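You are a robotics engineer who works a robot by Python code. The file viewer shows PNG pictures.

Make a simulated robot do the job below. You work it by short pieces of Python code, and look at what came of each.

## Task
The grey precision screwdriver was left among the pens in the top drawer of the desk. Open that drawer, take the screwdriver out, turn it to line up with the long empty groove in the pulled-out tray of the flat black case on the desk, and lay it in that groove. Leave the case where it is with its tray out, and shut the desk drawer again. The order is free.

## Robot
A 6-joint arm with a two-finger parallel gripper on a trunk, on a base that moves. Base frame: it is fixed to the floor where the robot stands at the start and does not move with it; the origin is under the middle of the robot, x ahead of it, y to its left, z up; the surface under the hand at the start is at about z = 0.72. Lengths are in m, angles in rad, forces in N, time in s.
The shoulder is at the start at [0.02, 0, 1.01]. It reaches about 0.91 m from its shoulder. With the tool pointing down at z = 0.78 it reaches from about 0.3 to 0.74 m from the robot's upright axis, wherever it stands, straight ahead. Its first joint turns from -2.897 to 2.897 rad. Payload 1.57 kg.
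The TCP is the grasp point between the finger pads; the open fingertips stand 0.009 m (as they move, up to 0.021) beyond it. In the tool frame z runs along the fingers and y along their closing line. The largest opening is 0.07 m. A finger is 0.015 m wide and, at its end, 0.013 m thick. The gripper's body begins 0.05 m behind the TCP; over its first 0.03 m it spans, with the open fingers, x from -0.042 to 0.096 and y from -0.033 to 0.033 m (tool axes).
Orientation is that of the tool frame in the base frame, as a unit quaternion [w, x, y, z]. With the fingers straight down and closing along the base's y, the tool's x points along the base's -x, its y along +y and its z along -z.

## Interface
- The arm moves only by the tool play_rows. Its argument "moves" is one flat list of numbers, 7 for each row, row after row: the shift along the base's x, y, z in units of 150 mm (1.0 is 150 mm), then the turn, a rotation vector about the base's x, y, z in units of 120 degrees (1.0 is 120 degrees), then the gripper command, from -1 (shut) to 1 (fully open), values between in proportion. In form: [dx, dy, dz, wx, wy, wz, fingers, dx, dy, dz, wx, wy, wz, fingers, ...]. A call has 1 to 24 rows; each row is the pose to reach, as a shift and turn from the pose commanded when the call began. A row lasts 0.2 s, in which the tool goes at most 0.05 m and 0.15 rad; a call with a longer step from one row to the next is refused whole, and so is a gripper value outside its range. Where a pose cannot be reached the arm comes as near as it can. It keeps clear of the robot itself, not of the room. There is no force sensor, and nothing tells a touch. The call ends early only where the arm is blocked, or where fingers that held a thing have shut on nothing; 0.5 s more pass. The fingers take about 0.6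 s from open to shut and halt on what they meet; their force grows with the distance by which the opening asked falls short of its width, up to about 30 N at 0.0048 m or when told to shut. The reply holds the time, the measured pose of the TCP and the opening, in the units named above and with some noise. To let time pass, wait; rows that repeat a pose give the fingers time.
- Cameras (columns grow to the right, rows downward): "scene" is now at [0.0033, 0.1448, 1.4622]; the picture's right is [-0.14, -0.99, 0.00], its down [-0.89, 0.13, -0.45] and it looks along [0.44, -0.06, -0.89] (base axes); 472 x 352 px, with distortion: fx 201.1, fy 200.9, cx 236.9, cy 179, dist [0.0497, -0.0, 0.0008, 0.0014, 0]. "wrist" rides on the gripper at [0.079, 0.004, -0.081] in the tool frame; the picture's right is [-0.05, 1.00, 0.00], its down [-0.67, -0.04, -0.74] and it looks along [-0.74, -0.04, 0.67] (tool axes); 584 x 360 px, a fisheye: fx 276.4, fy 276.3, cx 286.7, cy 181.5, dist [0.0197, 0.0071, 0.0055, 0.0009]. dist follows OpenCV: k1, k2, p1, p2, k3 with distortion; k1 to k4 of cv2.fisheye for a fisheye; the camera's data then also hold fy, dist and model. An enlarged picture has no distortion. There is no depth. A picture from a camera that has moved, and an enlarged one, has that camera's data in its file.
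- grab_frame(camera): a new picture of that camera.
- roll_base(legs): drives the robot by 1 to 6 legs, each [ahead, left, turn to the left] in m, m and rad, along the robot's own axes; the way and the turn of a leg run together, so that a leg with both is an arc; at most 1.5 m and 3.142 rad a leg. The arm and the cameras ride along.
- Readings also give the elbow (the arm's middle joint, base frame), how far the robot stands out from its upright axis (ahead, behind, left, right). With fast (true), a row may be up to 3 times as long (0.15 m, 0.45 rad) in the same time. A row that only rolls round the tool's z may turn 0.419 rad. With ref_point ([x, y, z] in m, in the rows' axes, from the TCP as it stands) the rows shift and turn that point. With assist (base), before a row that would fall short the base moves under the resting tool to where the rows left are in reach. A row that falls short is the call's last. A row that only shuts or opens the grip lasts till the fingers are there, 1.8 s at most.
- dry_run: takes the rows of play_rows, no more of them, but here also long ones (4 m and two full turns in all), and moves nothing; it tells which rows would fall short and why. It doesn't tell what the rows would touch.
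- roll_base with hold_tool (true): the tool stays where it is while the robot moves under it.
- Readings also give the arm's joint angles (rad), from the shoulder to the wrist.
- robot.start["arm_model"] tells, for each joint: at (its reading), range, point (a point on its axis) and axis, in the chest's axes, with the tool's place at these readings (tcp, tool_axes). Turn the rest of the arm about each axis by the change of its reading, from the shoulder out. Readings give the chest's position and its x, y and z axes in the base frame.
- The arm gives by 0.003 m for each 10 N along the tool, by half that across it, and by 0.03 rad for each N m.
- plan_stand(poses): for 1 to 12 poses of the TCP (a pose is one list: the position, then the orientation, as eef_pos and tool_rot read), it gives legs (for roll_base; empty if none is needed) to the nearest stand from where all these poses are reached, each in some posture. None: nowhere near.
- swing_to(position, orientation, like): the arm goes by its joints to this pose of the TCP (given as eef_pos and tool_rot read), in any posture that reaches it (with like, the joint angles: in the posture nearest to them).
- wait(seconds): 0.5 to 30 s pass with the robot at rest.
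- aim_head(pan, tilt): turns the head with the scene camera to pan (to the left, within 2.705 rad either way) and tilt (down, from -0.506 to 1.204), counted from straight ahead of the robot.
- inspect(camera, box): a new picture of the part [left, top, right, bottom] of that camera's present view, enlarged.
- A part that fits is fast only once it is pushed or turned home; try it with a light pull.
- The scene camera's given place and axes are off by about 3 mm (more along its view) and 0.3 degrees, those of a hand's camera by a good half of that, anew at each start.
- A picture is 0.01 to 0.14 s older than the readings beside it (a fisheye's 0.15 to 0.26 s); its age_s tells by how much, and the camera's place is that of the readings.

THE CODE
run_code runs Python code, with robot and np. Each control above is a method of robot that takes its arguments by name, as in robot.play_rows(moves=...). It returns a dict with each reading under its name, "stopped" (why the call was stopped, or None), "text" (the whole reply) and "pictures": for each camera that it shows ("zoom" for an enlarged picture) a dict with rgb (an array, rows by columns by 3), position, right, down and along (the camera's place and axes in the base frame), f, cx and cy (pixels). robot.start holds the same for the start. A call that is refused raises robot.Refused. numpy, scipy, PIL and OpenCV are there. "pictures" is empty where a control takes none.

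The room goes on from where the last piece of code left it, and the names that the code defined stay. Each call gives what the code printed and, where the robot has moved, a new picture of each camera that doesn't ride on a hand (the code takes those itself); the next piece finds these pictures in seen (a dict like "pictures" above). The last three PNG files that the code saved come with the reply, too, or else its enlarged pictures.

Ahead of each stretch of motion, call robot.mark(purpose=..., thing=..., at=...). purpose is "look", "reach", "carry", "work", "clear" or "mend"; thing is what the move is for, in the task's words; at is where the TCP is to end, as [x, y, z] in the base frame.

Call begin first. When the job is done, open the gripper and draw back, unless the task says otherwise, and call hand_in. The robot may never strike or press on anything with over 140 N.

Request:
begin()

```text
The code runs in /workdir/runs/start0.
time_s: 0.0
eef_pos: [0.3296, -0.2307, 0.9806]
tool_rot: [0.0, 0.0, 1.0, 0.0]
width: 0.0698
joint angles: [0.642, 0.12, 0.0, 2.121, 0.0, 0.901, -0.642]
elbow: [0.0832, -0.0467, 1.3639]
robot x, y, heading: [-0.0004, 0.0001, 0.004]
stands out: [0.388, 0.365, 0.328, 0.328]
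chest position: [0.0004, 0.0011, 1.0092]
chest axes: [[1.0, 0.0, -0.0008], [0.0, 1.0, 0.0001], [0.0008, -0.0001, 1.0]]
head pan, tilt: [-0.141, 1.105]
at 0 s; pictures: scene
```

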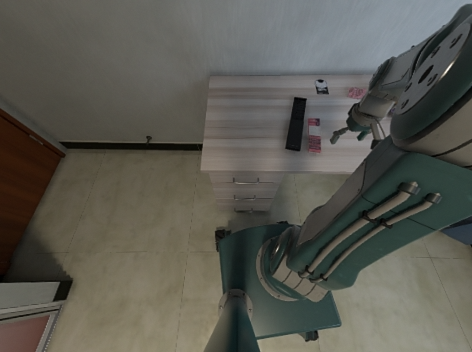

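```python
print(robot.start.keys())
print(robot.start['text'])
print(robot.start['arm_model'])
p=robot.start['pictures']['scene']
print({k:v for k,v in p.items() if k!='rgb'})
z1=robot.inspect(camera='scene',box=[190,60,390,230])
z2=robot.inspect(camera='scene',box=[265,85,345,160])
w=robot.grab_frame(camera='wrist')
from PIL import Image
def sv(p,n,s=1):
    im=Image.fromarray(np.asarray(p['rgb']).astype(np.uint8))
    if s!=1: im=im.resize((int(im.width*s),int(im.height*s)),Image.LANCZOS)
    im.save(n)
sv(z1['pictures']['zoom'],'a.png');sv(z2['pictures']['zoom'],'b.png');sv(w['pictures']['wrist'],'c.png',2)
print({k:v for k,v in z1['pictures']['zoom'].items() if k!='rgb'},z1['pictures']['zoom']['rgb'].shape)
print({k:v for k,v in w['pictures']['wrist'].items() if k!='rgb'})
```

```text
dict_keys(['stopped', 'text', 'time_s', 'eef_pos', 'tool_rot', 'width', 'joint angles', 'elbow', 'robot x, y, heading', 'stands out', 'chest position', 'chest axes', 'head pan, tilt', 'pictures', 'arm_model'])
time_s: 0.0
eef_pos: [0.3296, -0.2307, 0.9806]
tool_rot: [0.0, 0.0, 1.0, 0.0]
width: 0.0698
joint angles: [0.642, 0.12, 0.0, 2.121, 0.0, 0.901, -0.642]
elbow: [0.0832, -0.0467, 1.3639]
robot x, y, heading: [-0.0004, 0.0001, 0.004]
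stands out: [0.388, 0.365, 0.328, 0.328]
chest position: [0.0004, 0.0011, 1.0092]
chest axes: [[1.0, 0.0, -0.0008], [0.0, 1.0, 0.0001], [0.0008, -0.0001, 1.0]]
head pan, tilt: [-0.141, 1.105]
{'at': [0.6428, 0.11956, 0.0, 2.12092, -0.00017, 0.90111, -0.6428], 'range': [[-2.86234, 2.86234], [-1.46608, 2.05949], [0.0, 0.0], [0.03491, 2.56563], [-2.86234, 2.86234], [-2.00713, 2.00713], [-3.00197, 3.00197]], 'point': [[0.0193, 0.0, -0.1664], [0.0192, 0.0001, 0.0011], [0.0295, -0.0077, 0.109], [0.0838, -0.0485, 0.3562], [0.1745, -0.1164, 0.315], [0.3273, -0.2308, 0.1641], [0.3274, -0.2308, 0.0941]], 'axis': [[0.0008, -0.0001, -1.0], [0.5994, 0.8004, 0.0004], [0.0, 0.0, 0.0], [0.5994, 0.8004, 0.0004], [0.628, -0.47, -0.6203], [0.5994, 0.8005, 0.0003], [0.0007, -0.0001, -1.0]], 'slides': [False, False, False, False, False, False, False], 'tcp': [0.3275, -0.2308, -0.027], 'tool_axes': [[-1.0, -0.0001, -0.0007], [-0.0001, 1.0, -0.0001], [0.0007, -0.0001, -1.0]]}
{'position': array([0.0033, 0.1448, 1.4622]), 'right': array([-1.417e-01, -9.899e-01,  1.000e-04]), 'down': array([-0.885 ,  0.1267, -0.448 ]), 'along': array([ 0.4435, -0.0635, -0.894 ]), 'f': 201.1, 'cx': 236.9, 'cy': 179.0, 'fy': 200.9, 'dist': array([ 0.0497, -0.    ,  0.0008,  0.0014,  0.    ]), 'model': 'radial', 'age_s': 0.078}
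{'position': array([0.0033, 0.1448, 1.4622]), 'right': array([-1.417e-01, -9.899e-01,  1.000e-04]), 'down': array([-0.885 ,  0.1267, -0.448 ]), 'along': array([ 0.4435, -0.0635, -0.894 ]), 'f': 420.3, 'cx': 129.6, 'cy': 244.6, 'age_s': 0.078} (351, 472, 3)
{'position': array([ 0.2493, -0.2266,  1.0629]), 'right': array([ 0.0526,  0.9986, -0.0013]), 'down': array([ 0.6683, -0.0343,  0.7431]), 'along': array([ 0.742 , -0.04  , -0.6693]), 'f': 276.4, 'cx': 286.7, 'cy': 181.5, 'fy': 276.3, 'dist': array([0.0197, 0.0071, 0.0055, 0.0009]), 'model': 'fisheye', 'age_s': 0.216}
at 0 s; pictures: a.png, b.png, c.png
```

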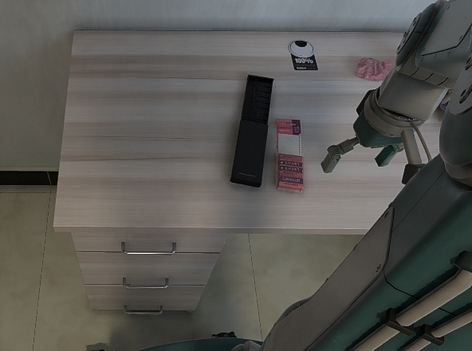

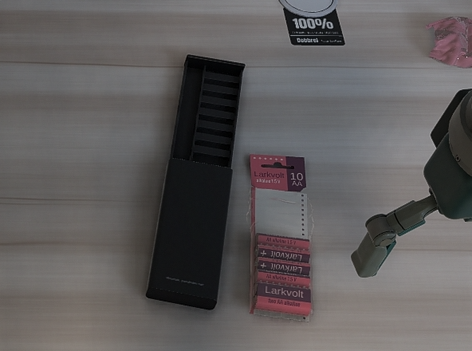

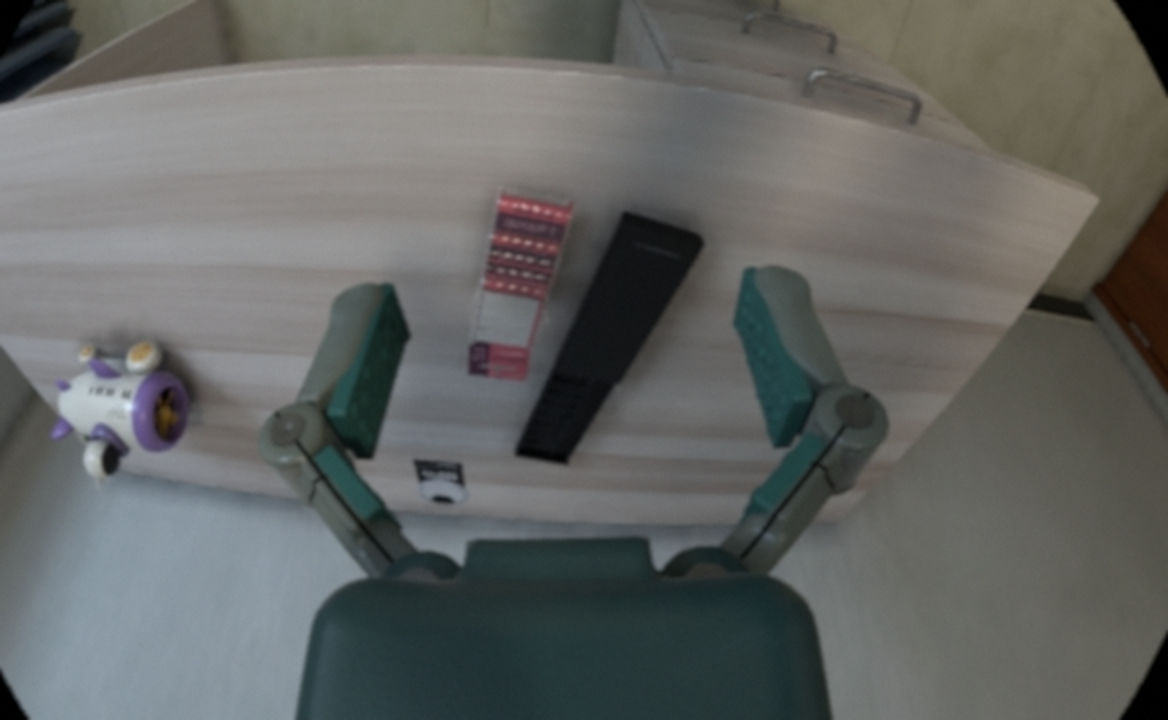

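```python
import cv2
from PIL import ImageDraw
from scipy.spatial.transform import Rotation as R
def ray(p,u,v):
    f=p['f'];fy=p.get('fy',f)
    K=np.array([[f,0,p['cx']],[0,fy,p['cy']],[0,0,1.]])
    pt=np.array([[[u,v]]],float)
    m=p.get('model')
    if m=='fisheye': x,y=cv2.fisheye.undistortPoints(pt,K,np.array(p['dist'],float))[0,0]
    elif m=='radial': x,y=cv2.undistortPoints(pt,K,np.array(p['dist'],float))[0,0]
    else: x,y=(u-p['cx'])/f,(v-p['cy'])/fy
    d=x*np.array(p['right'])+y*np.array(p['down'])+np.array(p['along'])
    return np.array(p['position']),d/np.linalg.norm(d)
def onz(p,u,v,z):
    o,d=ray(p,u,v);return o+d*(z-o[2])/d[2]
def onax(p,u,v,ax,val):
    o,d=ray(p,u,v);return o+d*(val-o[ax])/d[ax]
def tri(*obs):
    A=np.zeros((3,3));b=np.zeros(3);rs=[]
    for p,u,v in obs:
        o,d=ray(p,u,v);M=np.eye(3)-np.outer(d,d);A+=M;b+=M@o;rs.append((o,M))
    X=np.linalg.solve(A,b)
    return X,[round(float(np.linalg.norm(M@(X-o))),4) for o,M in rs]
def proj(p,X):
    X=np.atleast_2d(X)-np.array(p['position'])
    C=np.stack([X@np.array(p['right']),X@np.array(p['down']),X@np.array(p['along'])],1)
    f=p['f'];fy=p.get('fy',f)
    K=np.array([[f,0,p['cx']],[0,fy,p['cy']],[0,0,1.]])
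    m=p.get('model')
    if m=='fisheye': return cv2.fisheye.projectPoints(C[None],np.zeros(3),np.zeros(3),K,np.array(p['dist'],float))[0][0]
    return cv2.projectPoints(C,np.zeros(3),np.zeros(3),K,np.array(p['dist'],float) if m=='radial' else None)[0][:,0]
def zoom(cam,box): return robot.inspect(camera=cam,box=box)['pictures']['zoom']
def svg(p,n,s=2,gam=1.0,grid=50,pts=None):
    a=(np.asarray(p['rgb'])/255.)**gam*255
    im=Image.fromarray(a.astype(np.uint8)); im=im.resize((im.width*s,im.height*s),Image.BICUBIC)
    d=ImageDraw.Draw(im)
    if grid:
        for u in range(0,im.width//s,grid):
            d.line([((u+.5)*s,0),((u+.5)*s,8)],fill=(255,255,0)); d.text(((u+.5)*s+2,8),str(u),fill=(255,255,0))
        for v in range(0,im.height//s,grid):
            d.line([(0,(v+.5)*s),(8,(v+.5)*s)],fill=(255,255,0)); d.text((10,(v+.5)*s-4),str(v),fill=(255,255,0))
    if pts is not None:
        for u,v in proj(p,np.array(pts,float)):
            u=(u+.5)*s;v=(v+.5)*s
            d.ellipse([u-2,v-2,u+2,v+2],outline=(255,0,0))
    im.save(n)
np.set_printoptions(precision=4,suppress=True)
S0=robot.start['pictures']['scene'];W0=w['pictures']['wrist'];Z1=z1['pictures']['zoom'];Z2=z2['pictures']['zoom']
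Zh=zoom('scene',[210,160,285,216]); Wh=zoom('wrist',[365,0,480,75]); Wc=zoom('wrist',[220,90,380,245])
svg(Zh,'a.png',gam=.7);svg(Wh,'b.png',gam=.7);svg(Wc,'c.png',gam=.55)
```

```text
at 0 s; pictures: a.png, b.png, c.png
```

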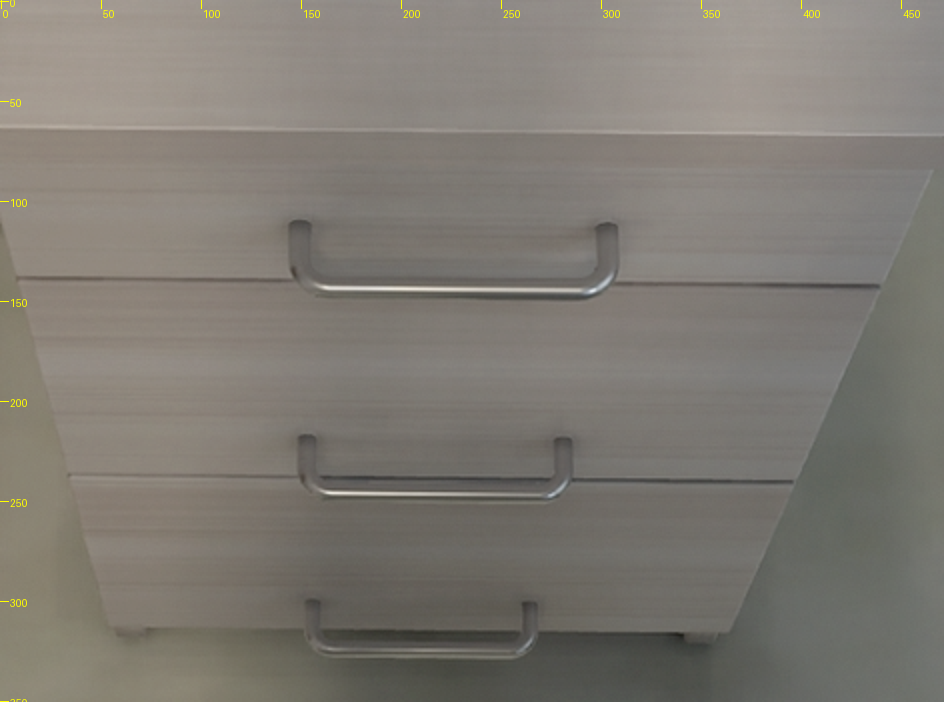

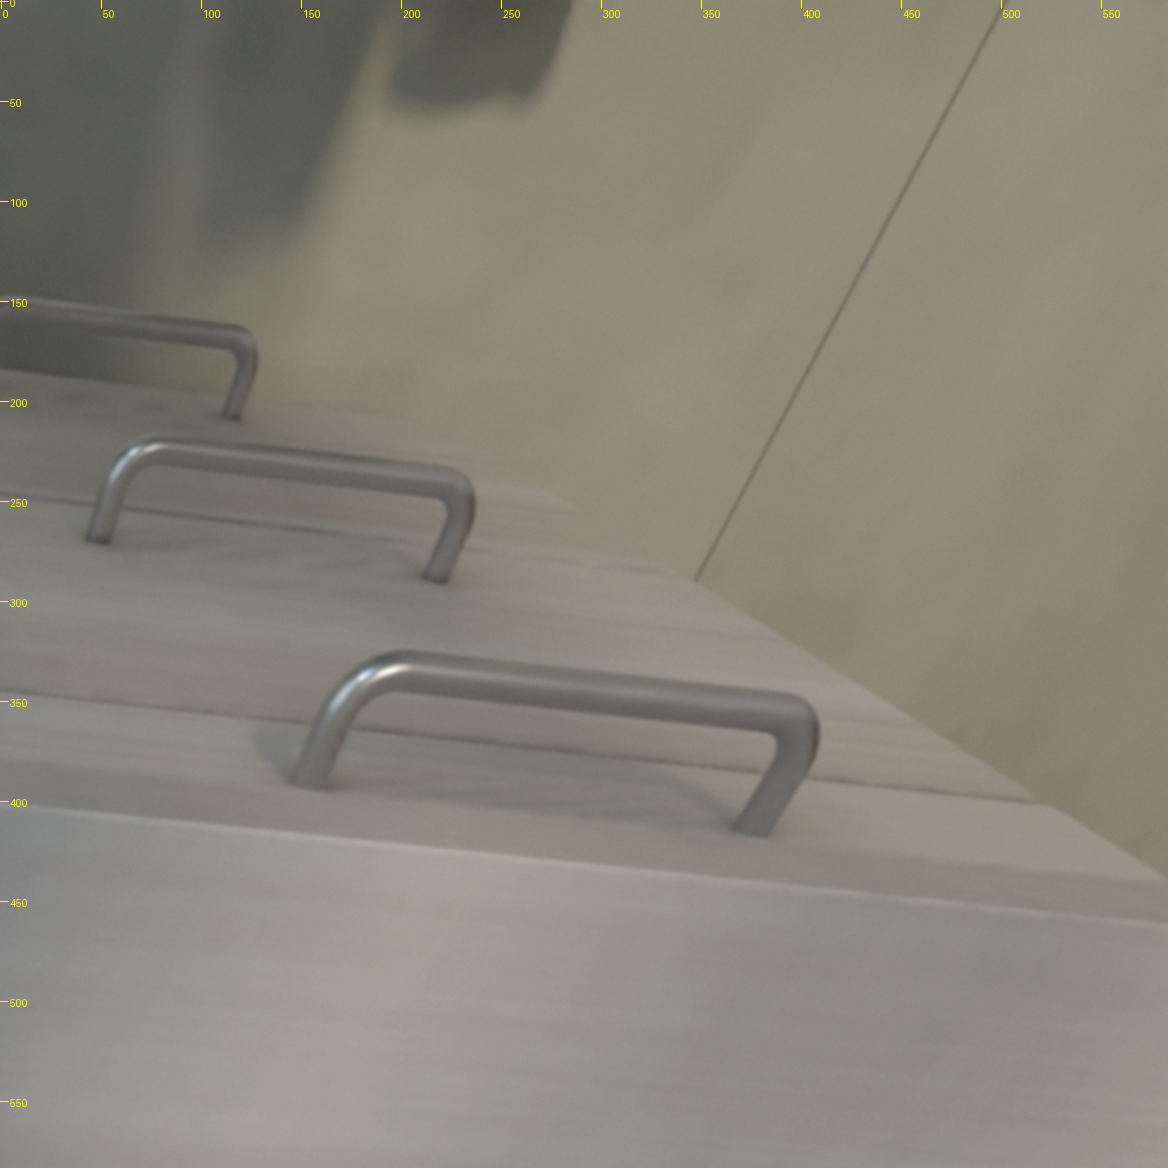

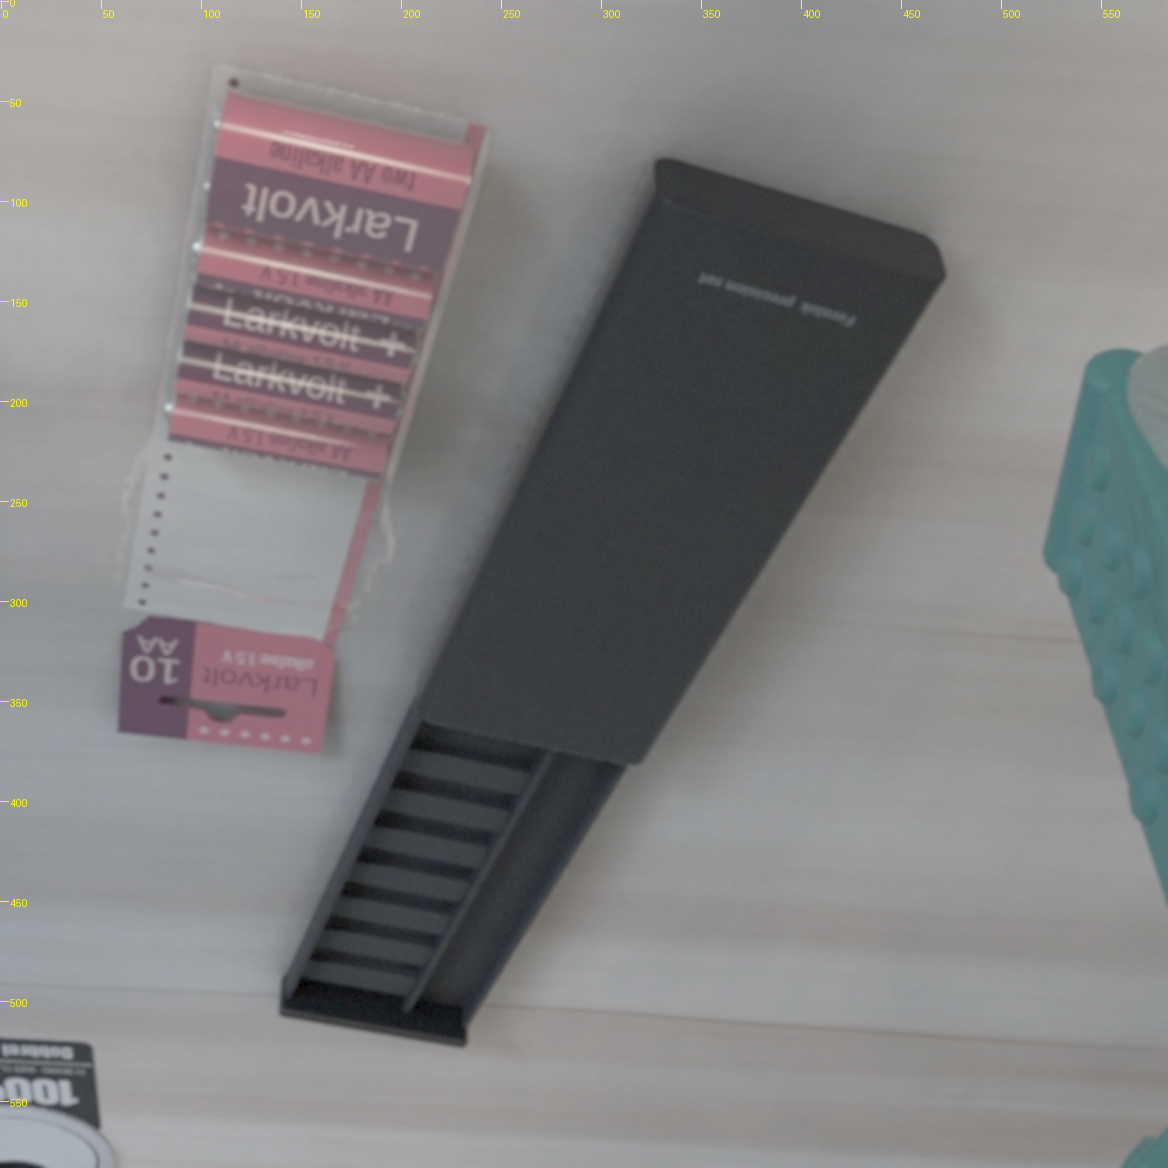

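```python
print('handle L foot',tri((Zh,149.5,111),(Wh,375,415)))
print('handle R foot',tri((Zh,303,113),(Wh,154,391)))
print('h2 L foot',tri((Zh,153,218),(Wh,217,288)))
print('h2 R foot',tri((Zh,281,219.5),(Wh,48,269)))
print('desk corner',tri((Z1,53,226),(W0,548.5,98)))
Zc=zoom('scene',[283,92,316,125]); svg(Zc,'a.png',gam=.5)
Zd=zoom('scene',[278,118,328,158]); svg(Zd,'b.png',gam=.5)
for u,v in [(0,64),(470,67)]: print(onz(Zh,u,v,.72))
```

```text
handle L foot (array([0.4441, 0.0971, 0.5869]), [0.0024, 0.0024])
handle R foot (array([ 0.4267, -0.0212,  0.5849]), [0.0021, 0.0021])
h2 L foot (array([0.4432, 0.0965, 0.3661]), [0.0035, 0.0035])
h2 R foot (array([ 0.4263, -0.0222,  0.363 ]), [0.0032, 0.0032])
desk corner (array([0.4313, 0.2389, 0.7205]), [0.0029, 0.0029])
[0.4286 0.1993 0.72  ]
[ 0.3816 -0.113   0.72  ]
at 0 s; pictures: a.png, b.png
```

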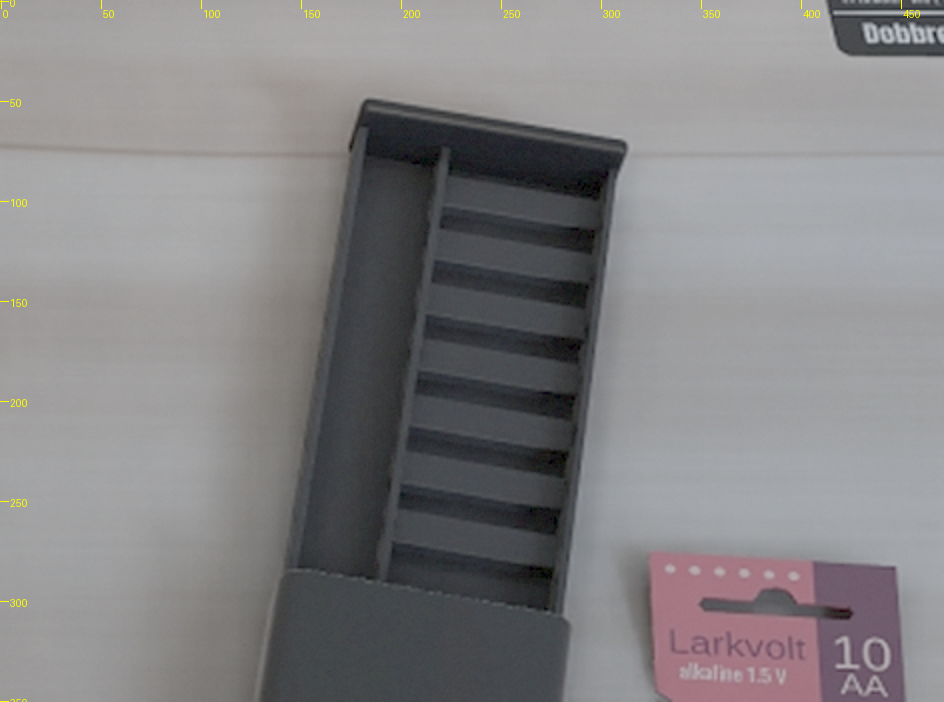

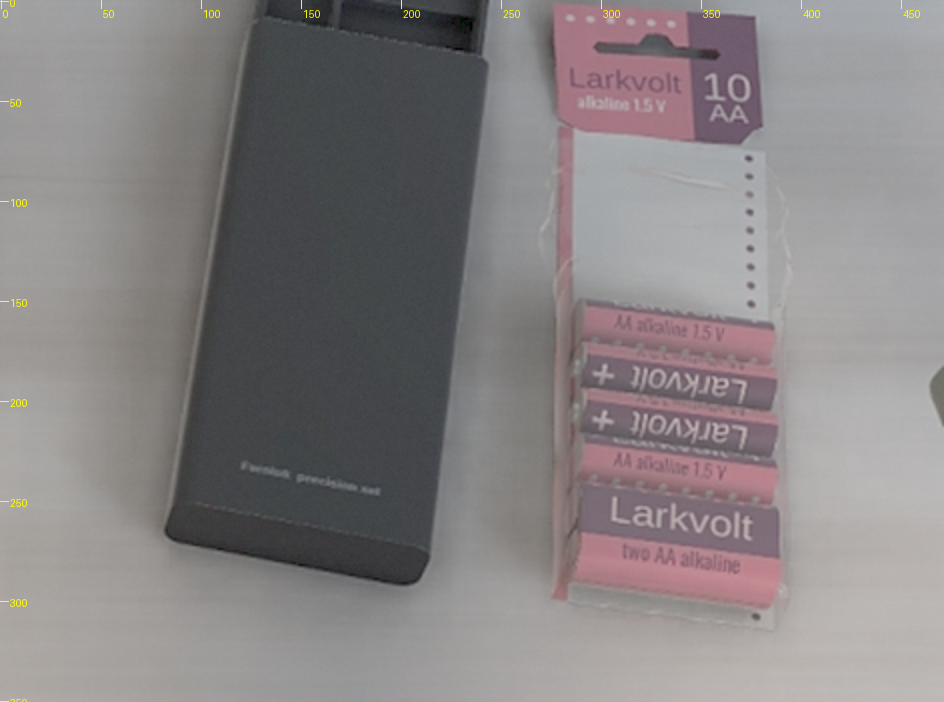

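```python
print('bar',onz(Zh,165,144,.586),onz(Zh,290,146,.586), onz(Wh,205,335,.586),onz(Wh,390,356,.586))
print('cap L top',tri((Zc,182,51),(Wc,233,521)))
print('cap R top',tri((Zc,312.5,72),(Wc,140,506)))
print('sleeve L top',tri((Zc,143,284),(Wc,319,382)))
print('sleeve R top',tri((Zc,282,308),(Wc,212,360)))
print('div far',tri((Zc,222.5,74),(Wc,204,504)))
print('dot',tri((Zd,377.5,308),(Wc,116.5,41)))
print('dot',tri((Zd,374,79),(Wc,71,301)))
print('dot',tri((Zc,335,284.5),(Wc,153,370.5)))
print('dot',tri((Zc,396.5,288),(Wc,102,365)))
n=np.array([np.cos(-.147),np.sin(-.147),0]);t=np.array([-n[1],n[0],0])
def onpl(p,u,v,P,N):
    o,d=ray(p,u,v);return o+d*((P-o)@N)/(d@N)
F=np.array([.4354,.038,.586])
for u,v in [(8,138),(439,143),(34,237),(396,241),(56,313),(364,316)]: print(onpl(Zh,u,v,F,n))
Zb=zoom('scene',[195,195,365,350]); svg(Zb,'a.png',gam=.6)
Ze=zoom('scene',[380,150,472,300]); svg(Ze,'b.png',gam=.6)
We=zoom('wrist',[0,0,160,120]); svg(We,'c.png',gam=.6,s=1)
```

```text
bar [0.4172 0.0893 0.586 ] [ 0.4019 -0.0055  0.586 ] [ 0.3994 -0.0052  0.586 ] [0.4137 0.0903 0.586 ]
cap L top (array([ 0.7834, -0.2595,  0.7337]), [0.0014, 0.0014])
cap R top (array([ 0.7621, -0.3175,  0.7333]), [0.002, 0.002])
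sleeve L top (array([ 0.6475, -0.2047,  0.7309]), [0.0014, 0.0014])
sleeve R top (array([ 0.6243, -0.2615,  0.7322]), [0.0016, 0.0016])
div far (array([ 0.7726, -0.2779,  0.7272]), [0.0012, 0.0012])
dot (array([ 0.4537, -0.2895,  0.7062]), [0.0003, 0.0003])
dot (array([ 0.5973, -0.3343,  0.7111]), [0.0018, 0.0018])
dot (array([ 0.6445, -0.2959,  0.7206]), [0.0019, 0.0019])
dot (array([ 0.6397, -0.3237,  0.7193]), [0.002, 0.002])
[0.4611 0.2116 0.5425]
[ 0.4099 -0.1343  0.5366]
[0.4611 0.2117 0.3226]
[ 0.4098 -0.1347  0.3164]
[0.4608 0.2096 0.0866]
[ 0.4096 -0.1361  0.0809]
at 0 s; pictures: a.png, b.png, c.png
```

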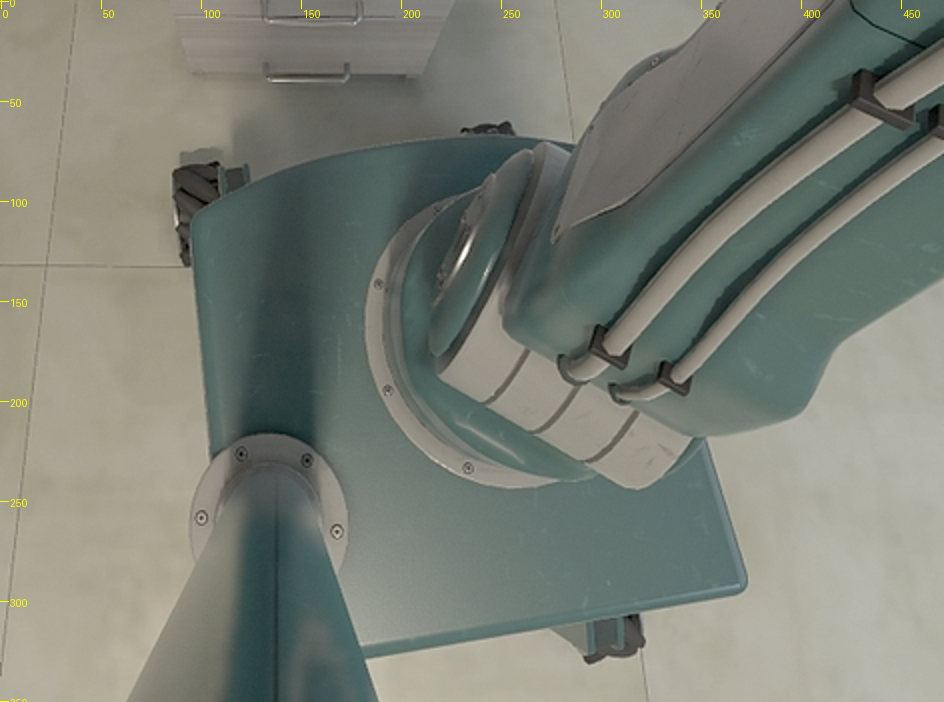

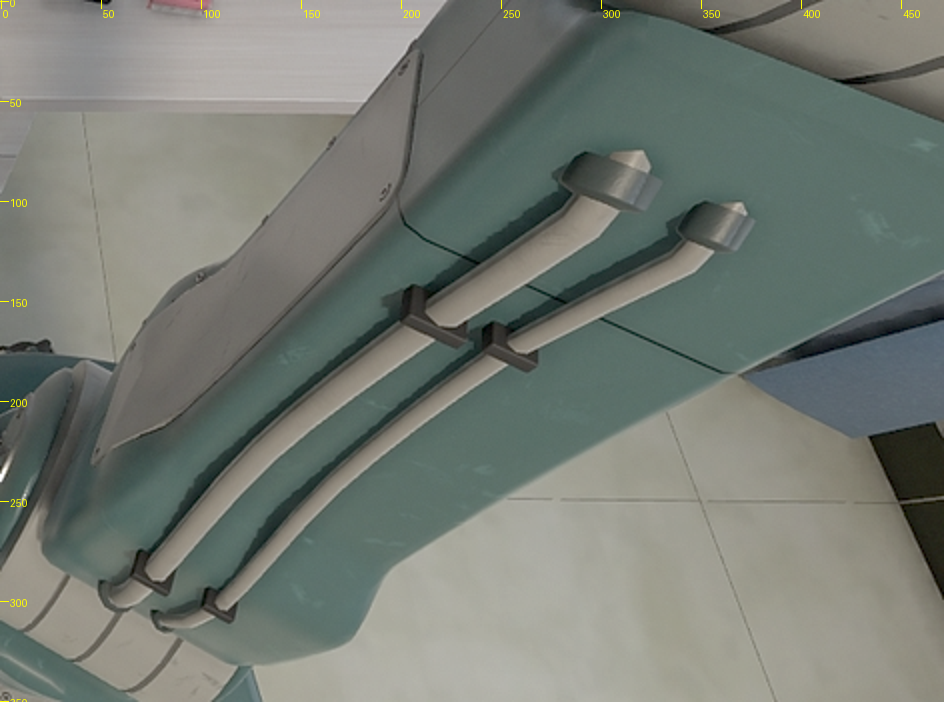

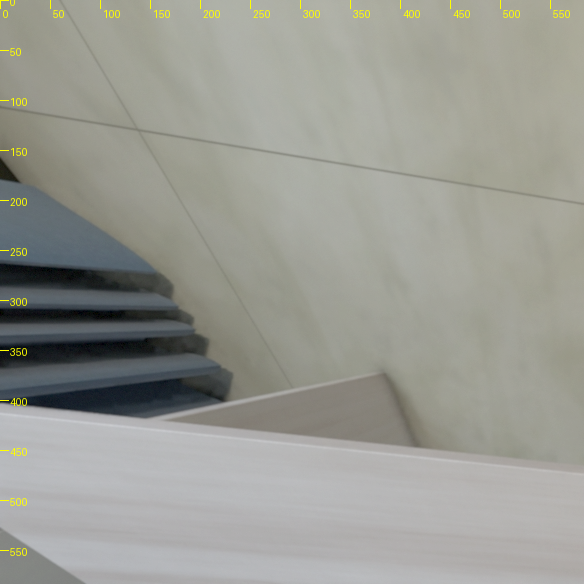

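```python
for z in [.5,.6,.7,.8,.84]:
    print(z,onz(Zb,96,107,z),onz(Zb,373,295,z),onz(Zb,230,68,z),onz(Zb,134,262,z))
print('wheels',onz(Zb,87,83,.08),onz(Zb,321,328,.08),onz(Zb,255,62,.08))
print('desk panel foot',onz(We,384,373,0),'blue',onz(We,172,290,0),onz(We,232,375,0),onz(Ze,425,218,0))
AM=robot.start['arm_model']
q0=np.array(AM['at']);PT=np.array(AM['point']);AX=np.array(AM['axis']);RG=np.array(AM['range'])
T0=np.array(AM['tool_axes']).T
def fk(q):
    Rm=np.eye(3);tt=np.zeros(3);pts=[]
    for i in range(7):
        pts.append(Rm@PT[i]+tt)
        if i==2: continue
        Ri=R.from_rotvec(AX[i]/np.linalg.norm(AX[i])*(q[i]-q0[i])).as_matrix()
        tt=tt+Rm@(PT[i]-Ri@PT[i]);Rm=Rm@Ri
    return Rm@np.array(AM['tcp'])+tt,Rm@T0,np.array(pts)
from scipy.optimize import least_squares
idx=[0,1,3,4,5,6]
def ik(P,Rt,stand,qi):
    Rb=R.from_euler('z',stand[2]).as_matrix();c=np.array([stand[0],stand[1],1.0092])
    Pl=Rb.T@(P-c);Rl=Rb.T@Rt
    def f(x):
        q=np.zeros(7);q[idx]=x;p,r,_=fk(q)
        return np.r_[p-Pl,.3*R.from_matrix(r@Rl.T).as_rotvec()]
    s=least_squares(f,np.clip(np.array(qi)[idx],RG[idx,0]+1e-4,RG[idx,1]-1e-4),bounds=(RG[idx,0],RG[idx,1]))
    q=np.zeros(7);q[idx]=s.x
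    return q,float(np.linalg.norm(s.fun)),(fk(q)[2]@Rb.T+c)
def mk(z,x):
    z=np.array(z,float);z/=np.linalg.norm(z);x=np.array(x,float);x-=z*(x@z);x/=np.linalg.norm(x)
    return np.stack([x,np.cross(z,x),z],1)
ez=np.array([0,0,1.])
H=np.array([.4075,.042,.586])
G=np.array([.713,-.243,.735]);ga=np.arctan2(-.0555,.137);gd=np.array([np.cos(ga),np.sin(ga),0]);print(ga)
for stand in [(0.0,-0.35,-.147),(0.02,-.38,-.147),(0.02,-.38,0.0)]:
  print('stand',stand)
  for sx in [1,-1]:
    for pitch in [30,45]:
        a=np.radians(pitch);Rt=mk(n*np.cos(a)-ez*np.sin(a),sx*t)
        q=q0
        for d in [0,.15,.3]:
            q,e,pts=ik(H-n*d,Rt,stand,q);print(sx,pitch,d,q.round(2),round(e,4),pts[3].round(2))
  q,e,pts=ik(G,mk(-ez,-gd),stand,q0);print('groove',q.round(2),e)
```

```text
0.5 [0.1776 0.2038 0.5   ] [-0.1949 -0.2272  0.5   ] [ 0.216  -0.0764  0.5   ] [-0.091   0.1653  0.5   ]
0.6 [0.1595 0.1976 0.6   ] [-0.1743 -0.1885  0.6   ] [ 0.1939 -0.0534  0.6   ] [-0.0812  0.1632  0.6   ]
0.7 [0.1414 0.1915 0.7   ] [-0.1537 -0.1499  0.7   ] [ 0.1718 -0.0304  0.7   ] [-0.0714  0.161   0.7   ]
0.8 [0.1233 0.1854 0.8   ] [-0.1331 -0.1112  0.8   ] [ 0.1497 -0.0074  0.8   ] [-0.0616  0.1589  0.8   ]
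0.84 [0.116  0.1829 0.84  ] [-0.1249 -0.0957  0.84  ] [0.1408 0.0018 0.84  ] [-0.0577  0.158   0.84  ]
wheels [0.3248 0.2485 0.08  ] [-0.3258 -0.2446  0.08  ] [ 0.3158 -0.2504  0.08  ]
desk panel foot [ 0.3071 -0.9309  0.    ] blue [ 0.1517 -1.3045  0.    ] [ 0.2903 -1.3223  0.    ] [ 0.0344 -1.3902 -0.    ]
-0.3849033337009819
stand (0.0, -0.35, -0.147)
1 30 0 [-1.23  1.43  0.    1.5   1.35 -0.99  1.33] 0.0 [ 0.19 -0.03  1.02]
1 30 0.15 [-1.55  1.41  0.    1.6   1.62 -1.05  1.42] 0.0 [0.08 0.01 1.03]
1 30 0.3 [-1.87  1.42  0.    1.53  1.97 -1.11  1.37] 0.0 [-0.04  0.01  1.03]
1 45 0 [-1.17  1.33  0.    1.56  1.43 -0.72  1.22] 0.0 [ 0.21 -0.05  1.06]
1 45 0.15 [-1.48  1.3   0.    1.69  1.63 -0.78  1.36] 0.0 [ 0.1  -0.    1.07]
1 45 0.3 [-1.81  1.31  0.    1.65  1.97 -0.84  1.34] 0.0 [-0.01  0.01  1.07]
-1 30 0 [-1.23  1.43  0.    1.5   1.35 -0.99 -1.81] 0.0 [ 0.19 -0.03  1.02]
-1 30 0.15 [-1.55  1.41  0.    1.6   1.62 -1.05 -1.72] 0.0 [0.08 0.01 1.03]
-1 30 0.3 [-1.87  1.42  0.    1.53  1.97 -1.11 -1.77] 0.0 [-0.04  0.01  1.03]
-1 45 0 [-1.17  1.33  0.    1.56  1.43 -0.72 -1.93] 0.0 [ 0.21 -0.05  1.06]
-1 45 0.15 [-1.48  1.3   0.    1.69  1.63 -0.78 -1.78] 0.0 [ 0.1  -0.    1.07]
-1 45 0.3 [-1.81  1.31  0.    1.65  1.97 -0.84 -1.8 ] 0.0 [-0.01  0.01  1.07]
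groove [-0.3   1.37  0.    0.64  0.    1.13  0.54] 4.510552033499073e-09
stand (0.02, -0.38, -0.147)
1 30 0 [-1.29  1.45  0.    1.43  1.45 -0.99  1.27] 0.0 [ 0.19 -0.05  1.02]
1 30 0.15 [-1.6   1.43  0.    1.51  1.72 -1.06  1.33] 0.0 [ 0.08 -0.02  1.02]
1 30 0.3 [-1.9   1.46  0.    1.4   2.04 -1.16  1.28] 0.0 [-0.03 -0.02  1.01]
1 45 0 [-1.23  1.35  0.    1.49  1.54 -0.73  1.14] 0.0 [ 0.21 -0.06  1.05]
1 45 0.15 [-1.54  1.32  0.    1.6   1.75 -0.8   1.27] 0.0 [ 0.1  -0.03  1.06]
1 45 0.3 [-1.84  1.34  0.    1.53  2.07 -0.89  1.24] 0.0 [-0.01 -0.02  1.06]
-1 30 0 [-1.29  1.45  0.    1.43  1.45 -0.99 -1.87] 0.0 [ 0.19 -0.05  1.02]
-1 30 0.15 [-1.6   1.43  0.    1.51  1.72 -1.06 -1.81] 0.0 [ 0.08 -0.02  1.02]
-1 30 0.3 [-1.9   1.46  0.    1.4   2.04 -1.16 -1.87] 0.0 [-0.03 -0.02  1.01]
-1 45 0 [-1.23  1.35  0.    1.49  1.54 -0.73 -2.  ] 0.0 [ 0.21 -0.06  1.05]
-1 45 0.15 [-1.53  1.32  0.    1.6   1.75 -0.8  -1.88] 0.0 [ 0.1  -0.03  1.06]
-1 45 0.3 [-1.84  1.34  0.    1.53  2.07 -0.89 -1.91] 0.0 [-0.01 -0.02  1.06]
groove [-0.35  1.3   0.    0.79  0.    1.05  0.59] 3.420423537608575e-08
stand (0.02, -0.38, 0.0)
1 30 0 [-1.14  1.44  0.    1.44  1.44 -0.99  1.28] 0.0 [ 0.19 -0.05  1.02]
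1 30 0.15 [-1.45  1.43  0.    1.52  1.71 -1.06  1.34] 0.0 [ 0.08 -0.02  1.02]
1 30 0.3 [-1.76  1.45  0.    1.41  2.04 -1.16  1.28] 0.0 [-0.03 -0.02  1.02]
1 45 0 [-1.08  1.35  0.    1.5   1.53 -0.73  1.16] 0.0 [ 0.21 -0.06  1.05]
1 45 0.15 [-1.39  1.32  0.    1.61  1.74 -0.8   1.28] 0.0 [ 0.1  -0.03  1.06]
1 45 0.3 [-1.7   1.34  0.    1.54  2.07 -0.88  1.24] 0.0 [-0.01 -0.02  1.06]
-1 30 0 [-1.14  1.44  0.    1.44  1.44 -0.99 -1.86] 0.0 [ 0.19 -0.05  1.02]
-1 30 0.15 [-1.45  1.43  0.    1.52  1.71 -1.06 -1.8 ] 0.0 [ 0.08 -0.02  1.02]
-1 30 0.3 [-1.76  1.45  0.    1.41  2.04 -1.16 -1.86] 0.0 [-0.03 -0.02  1.02]
-1 45 0 [-1.08  1.35  0.    1.5   1.53 -0.73 -1.99] 0.0 [ 0.21 -0.06  1.05]
-1 45 0.15 [-1.39  1.32  0.    1.61  1.74 -0.8  -1.86] 0.0 [ 0.1  -0.03  1.06]
-1 45 0.3 [-1.7   1.34  0.    1.54  2.07 -0.88 -1.9 ] 0.0 [-0.01 -0.02  1.06]
groove [-0.2   1.3   0.    0.8   0.    1.05  0.59] 1.555646970839858e-08
at 0 s; pictures: none, as the robot has not moved
```

```python
def q2R(q): return R.from_quat([q[1],q[2],q[3],q[0]]).as_matrix()
def R2q(M):
    x,y,z,w_=R.from_matrix(M).as_quat();return [w_,x,y,z]
def rows_from(P0,R0,poses):
    m=[]
    for P,Rt,g in poses:
        m+=list((P-P0)/.15)+list(R.from_matrix(Rt@R0.T).as_rotvec()/np.radians(120))+[g]
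    return [float(x) for x in m]
st=np.r_[(0.10*n-0.39*t)[:2],0.45];print(st)
Rb=R.from_euler('z',st[2]).as_matrix()
loc=lambda P,Rt:(Rb.T@(P-np.r_[st[:2],0]),Rb.T@Rt,0)
a=np.radians(28);zh=n*np.cos(a)-ez*np.sin(a);Rh=mk(zh,-t)
Pc=np.array(robot.start['eef_pos']);Rc=q2R(robot.start['tool_rot'])
ps=[loc(H-n*.12+ez*.2,Rh),loc(H-zh*.06,Rh),loc(H,Rh),loc(H-n*.2,Rh),loc(H-n*.27,Rh),loc(H-n*.33,Rh),loc(H-n*.33-zh*.04,Rh),loc(H-n*.33+ez*.18,Rh),loc(H-n*.15+ez*.18,mk(-ez,-t)),loc(H-n*.15-ez*.02,mk(-ez,-t)),loc(H-n*.15+ez*.22,mk(-ez,-t)),loc(G+ez*.08,mk(-ez,-gd)),loc(G,mk(-ez,-gd))]
r=robot.dry_run(moves=rows_from(Pc,Rc,ps));print(r['text'])
q=q0
for P,Rt,g in ps:
    q,e,pts=ik(P,Rt,(0,0,0),q);print(q.round(2),round(e,4))
```

```text
[ 0.0418 -0.4004  0.45  ]
every row is in reach
[-0.99  0.94  0.    1.83 -1.36  1.12  1.15] 0.0
[-0.85  1.38  0.    1.53 -1.56  1.07  1.3 ] 0.0
[-0.74  1.46  0.    1.42 -1.66  1.04  1.27] 0.0
[-1.15  1.46  0.    1.44 -1.27  1.14  1.3 ] 0.0
[-1.29  1.48  0.    1.37 -1.12  1.19  1.27] 0.0
[-1.4   1.5   0.    1.27 -1.01  1.26  1.22] 0.0
[-1.46  1.48  0.    1.25 -0.94  1.3   1.19] 0.0
[-1.4   1.05  0.    1.63 -0.98  1.31  1.13] 0.0
[-0.71  0.77  0.    1.82  0.    0.55 -0.27] 0.0
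[-0.71  1.25  0.    1.59  0.    0.3  -0.27] 0.0
[-0.71  0.69  0.    1.83  0.    0.62 -0.27] 0.0
[ 0.23  1.09  0.    0.98 -0.    1.07  0.61] 0.0
[ 0.23  1.23  0.    0.94 -0.    0.97  0.61] 0.0
at 0 s; pictures: scene
```

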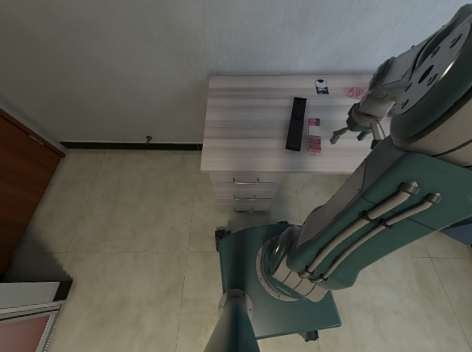

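```python
Wc2=zoom('wrist',[254,178,314,238])
th=st[2];d=R.from_euler('z',-th/2-.004).as_matrix()[:2,:2]@st[:2]/(np.sin(th/2)/(th/2))
robot.mark(purpose='reach',thing='top drawer handle',at=[float(x) for x in H])
r=robot.roll_base(legs=[[float(d[0]),float(d[1]),float(th)]]);print(r['text'])
W1=robot.grab_frame(camera='wrist')['pictures']['wrist'];svg(W1,'a.png',gam=.7);svg(Wc2,'b.png',gam=.5)
```

```text
time_s: 3.0
eef_pos: [0.4376, -0.4696, 0.9803]
tool_rot: [0.0, -0.221, 0.975, -0.001]
width: 0.0698
joint angles: [0.642, 0.12, 0.0, 2.121, 0.0, 0.902, -0.642]
elbow: [0.1396, -0.4101, 1.3659]
robot x, y, heading: [0.0373, -0.3998, 0.441]
stands out: [0.389, 0.371, 0.334, 0.329]
chest position: [0.0408, -0.4029, 1.008]
chest axes: [[0.9023, 0.4311, -0.0008], [-0.4311, 0.9023, 0.0001], [0.0007, 0.0003, 1.0]]
head pan, tilt: [-0.141, 1.105]
at 3 s; pictures: scene, a.png, b.png
```

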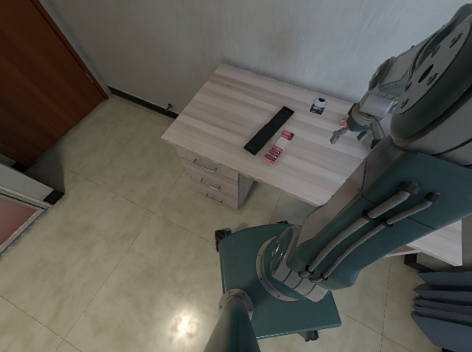

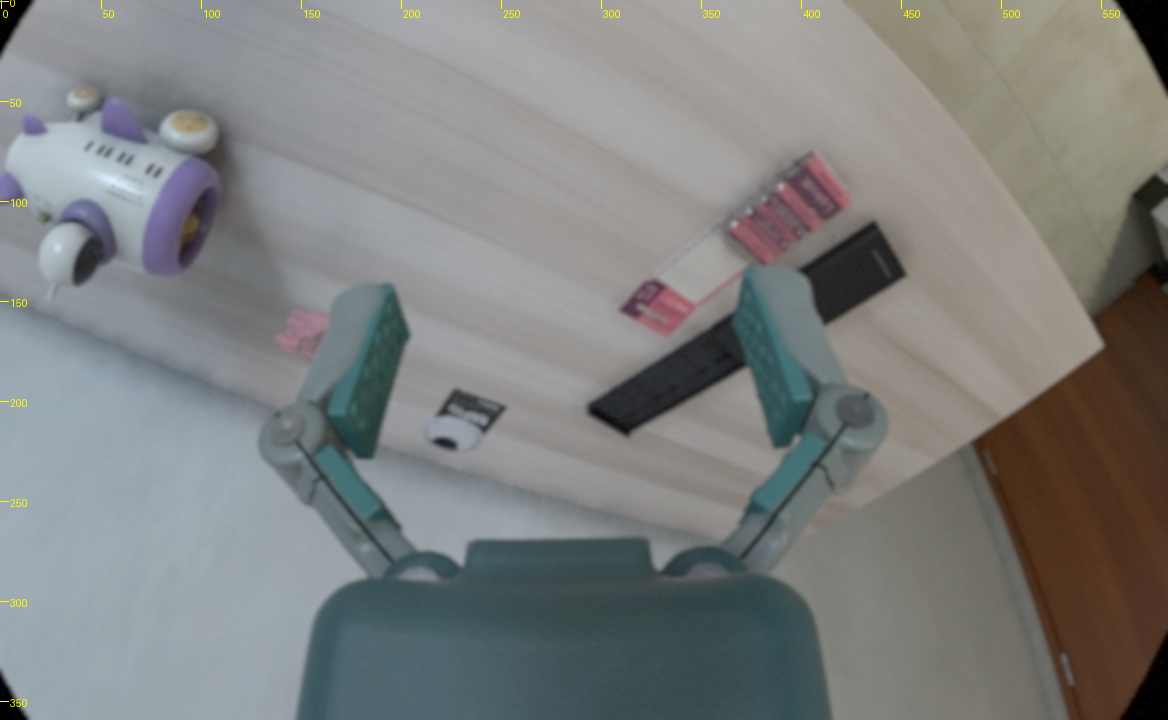

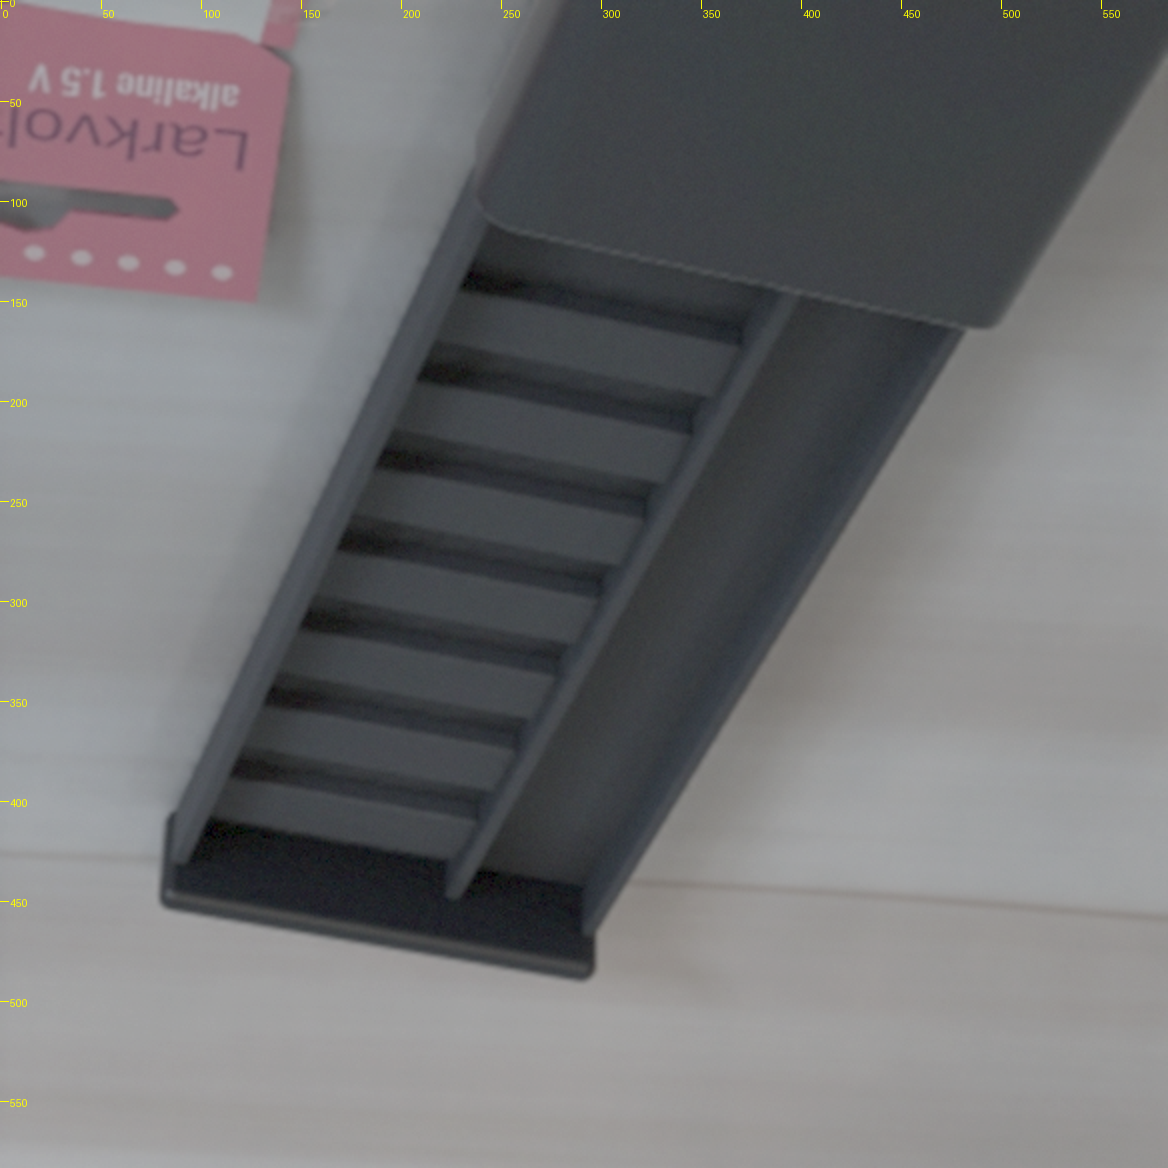

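```python
S1=seen['scene']
Zh1=zoom('scene',[180,145,240,205]);Zc1=zoom('scene',[263,102,301,142]);Wc3=zoom('wrist',[288,135,378,225])
svg(Zh1,'a.png',gam=.7,pts=[H,[0.4441, 0.0971, 0.5869],[ 0.4267, -0.0212,  0.5849]]);svg(Zc1,'b.png',gam=.5);svg(Wc3,'c.png',gam=.5)
print({k:v for k,v in S1.items() if k!='rgb'})
```

```text
{'position': array([-0.0196, -0.2705,  1.4622]), 'right': array([ 0.2989, -0.9543,  0.    ]), 'down': array([-0.8532, -0.2672, -0.448 ]), 'along': array([ 0.4275,  0.1339, -0.894 ]), 'f': 201.1, 'cx': 236.9, 'cy': 179.0, 'fy': 200.9, 'dist': array([ 0.0497, -0.    ,  0.0008,  0.0014,  0.    ]), 'model': 'radial', 'age_s': 0.095}
at 3 s; pictures: a.png, b.png, c.png
```

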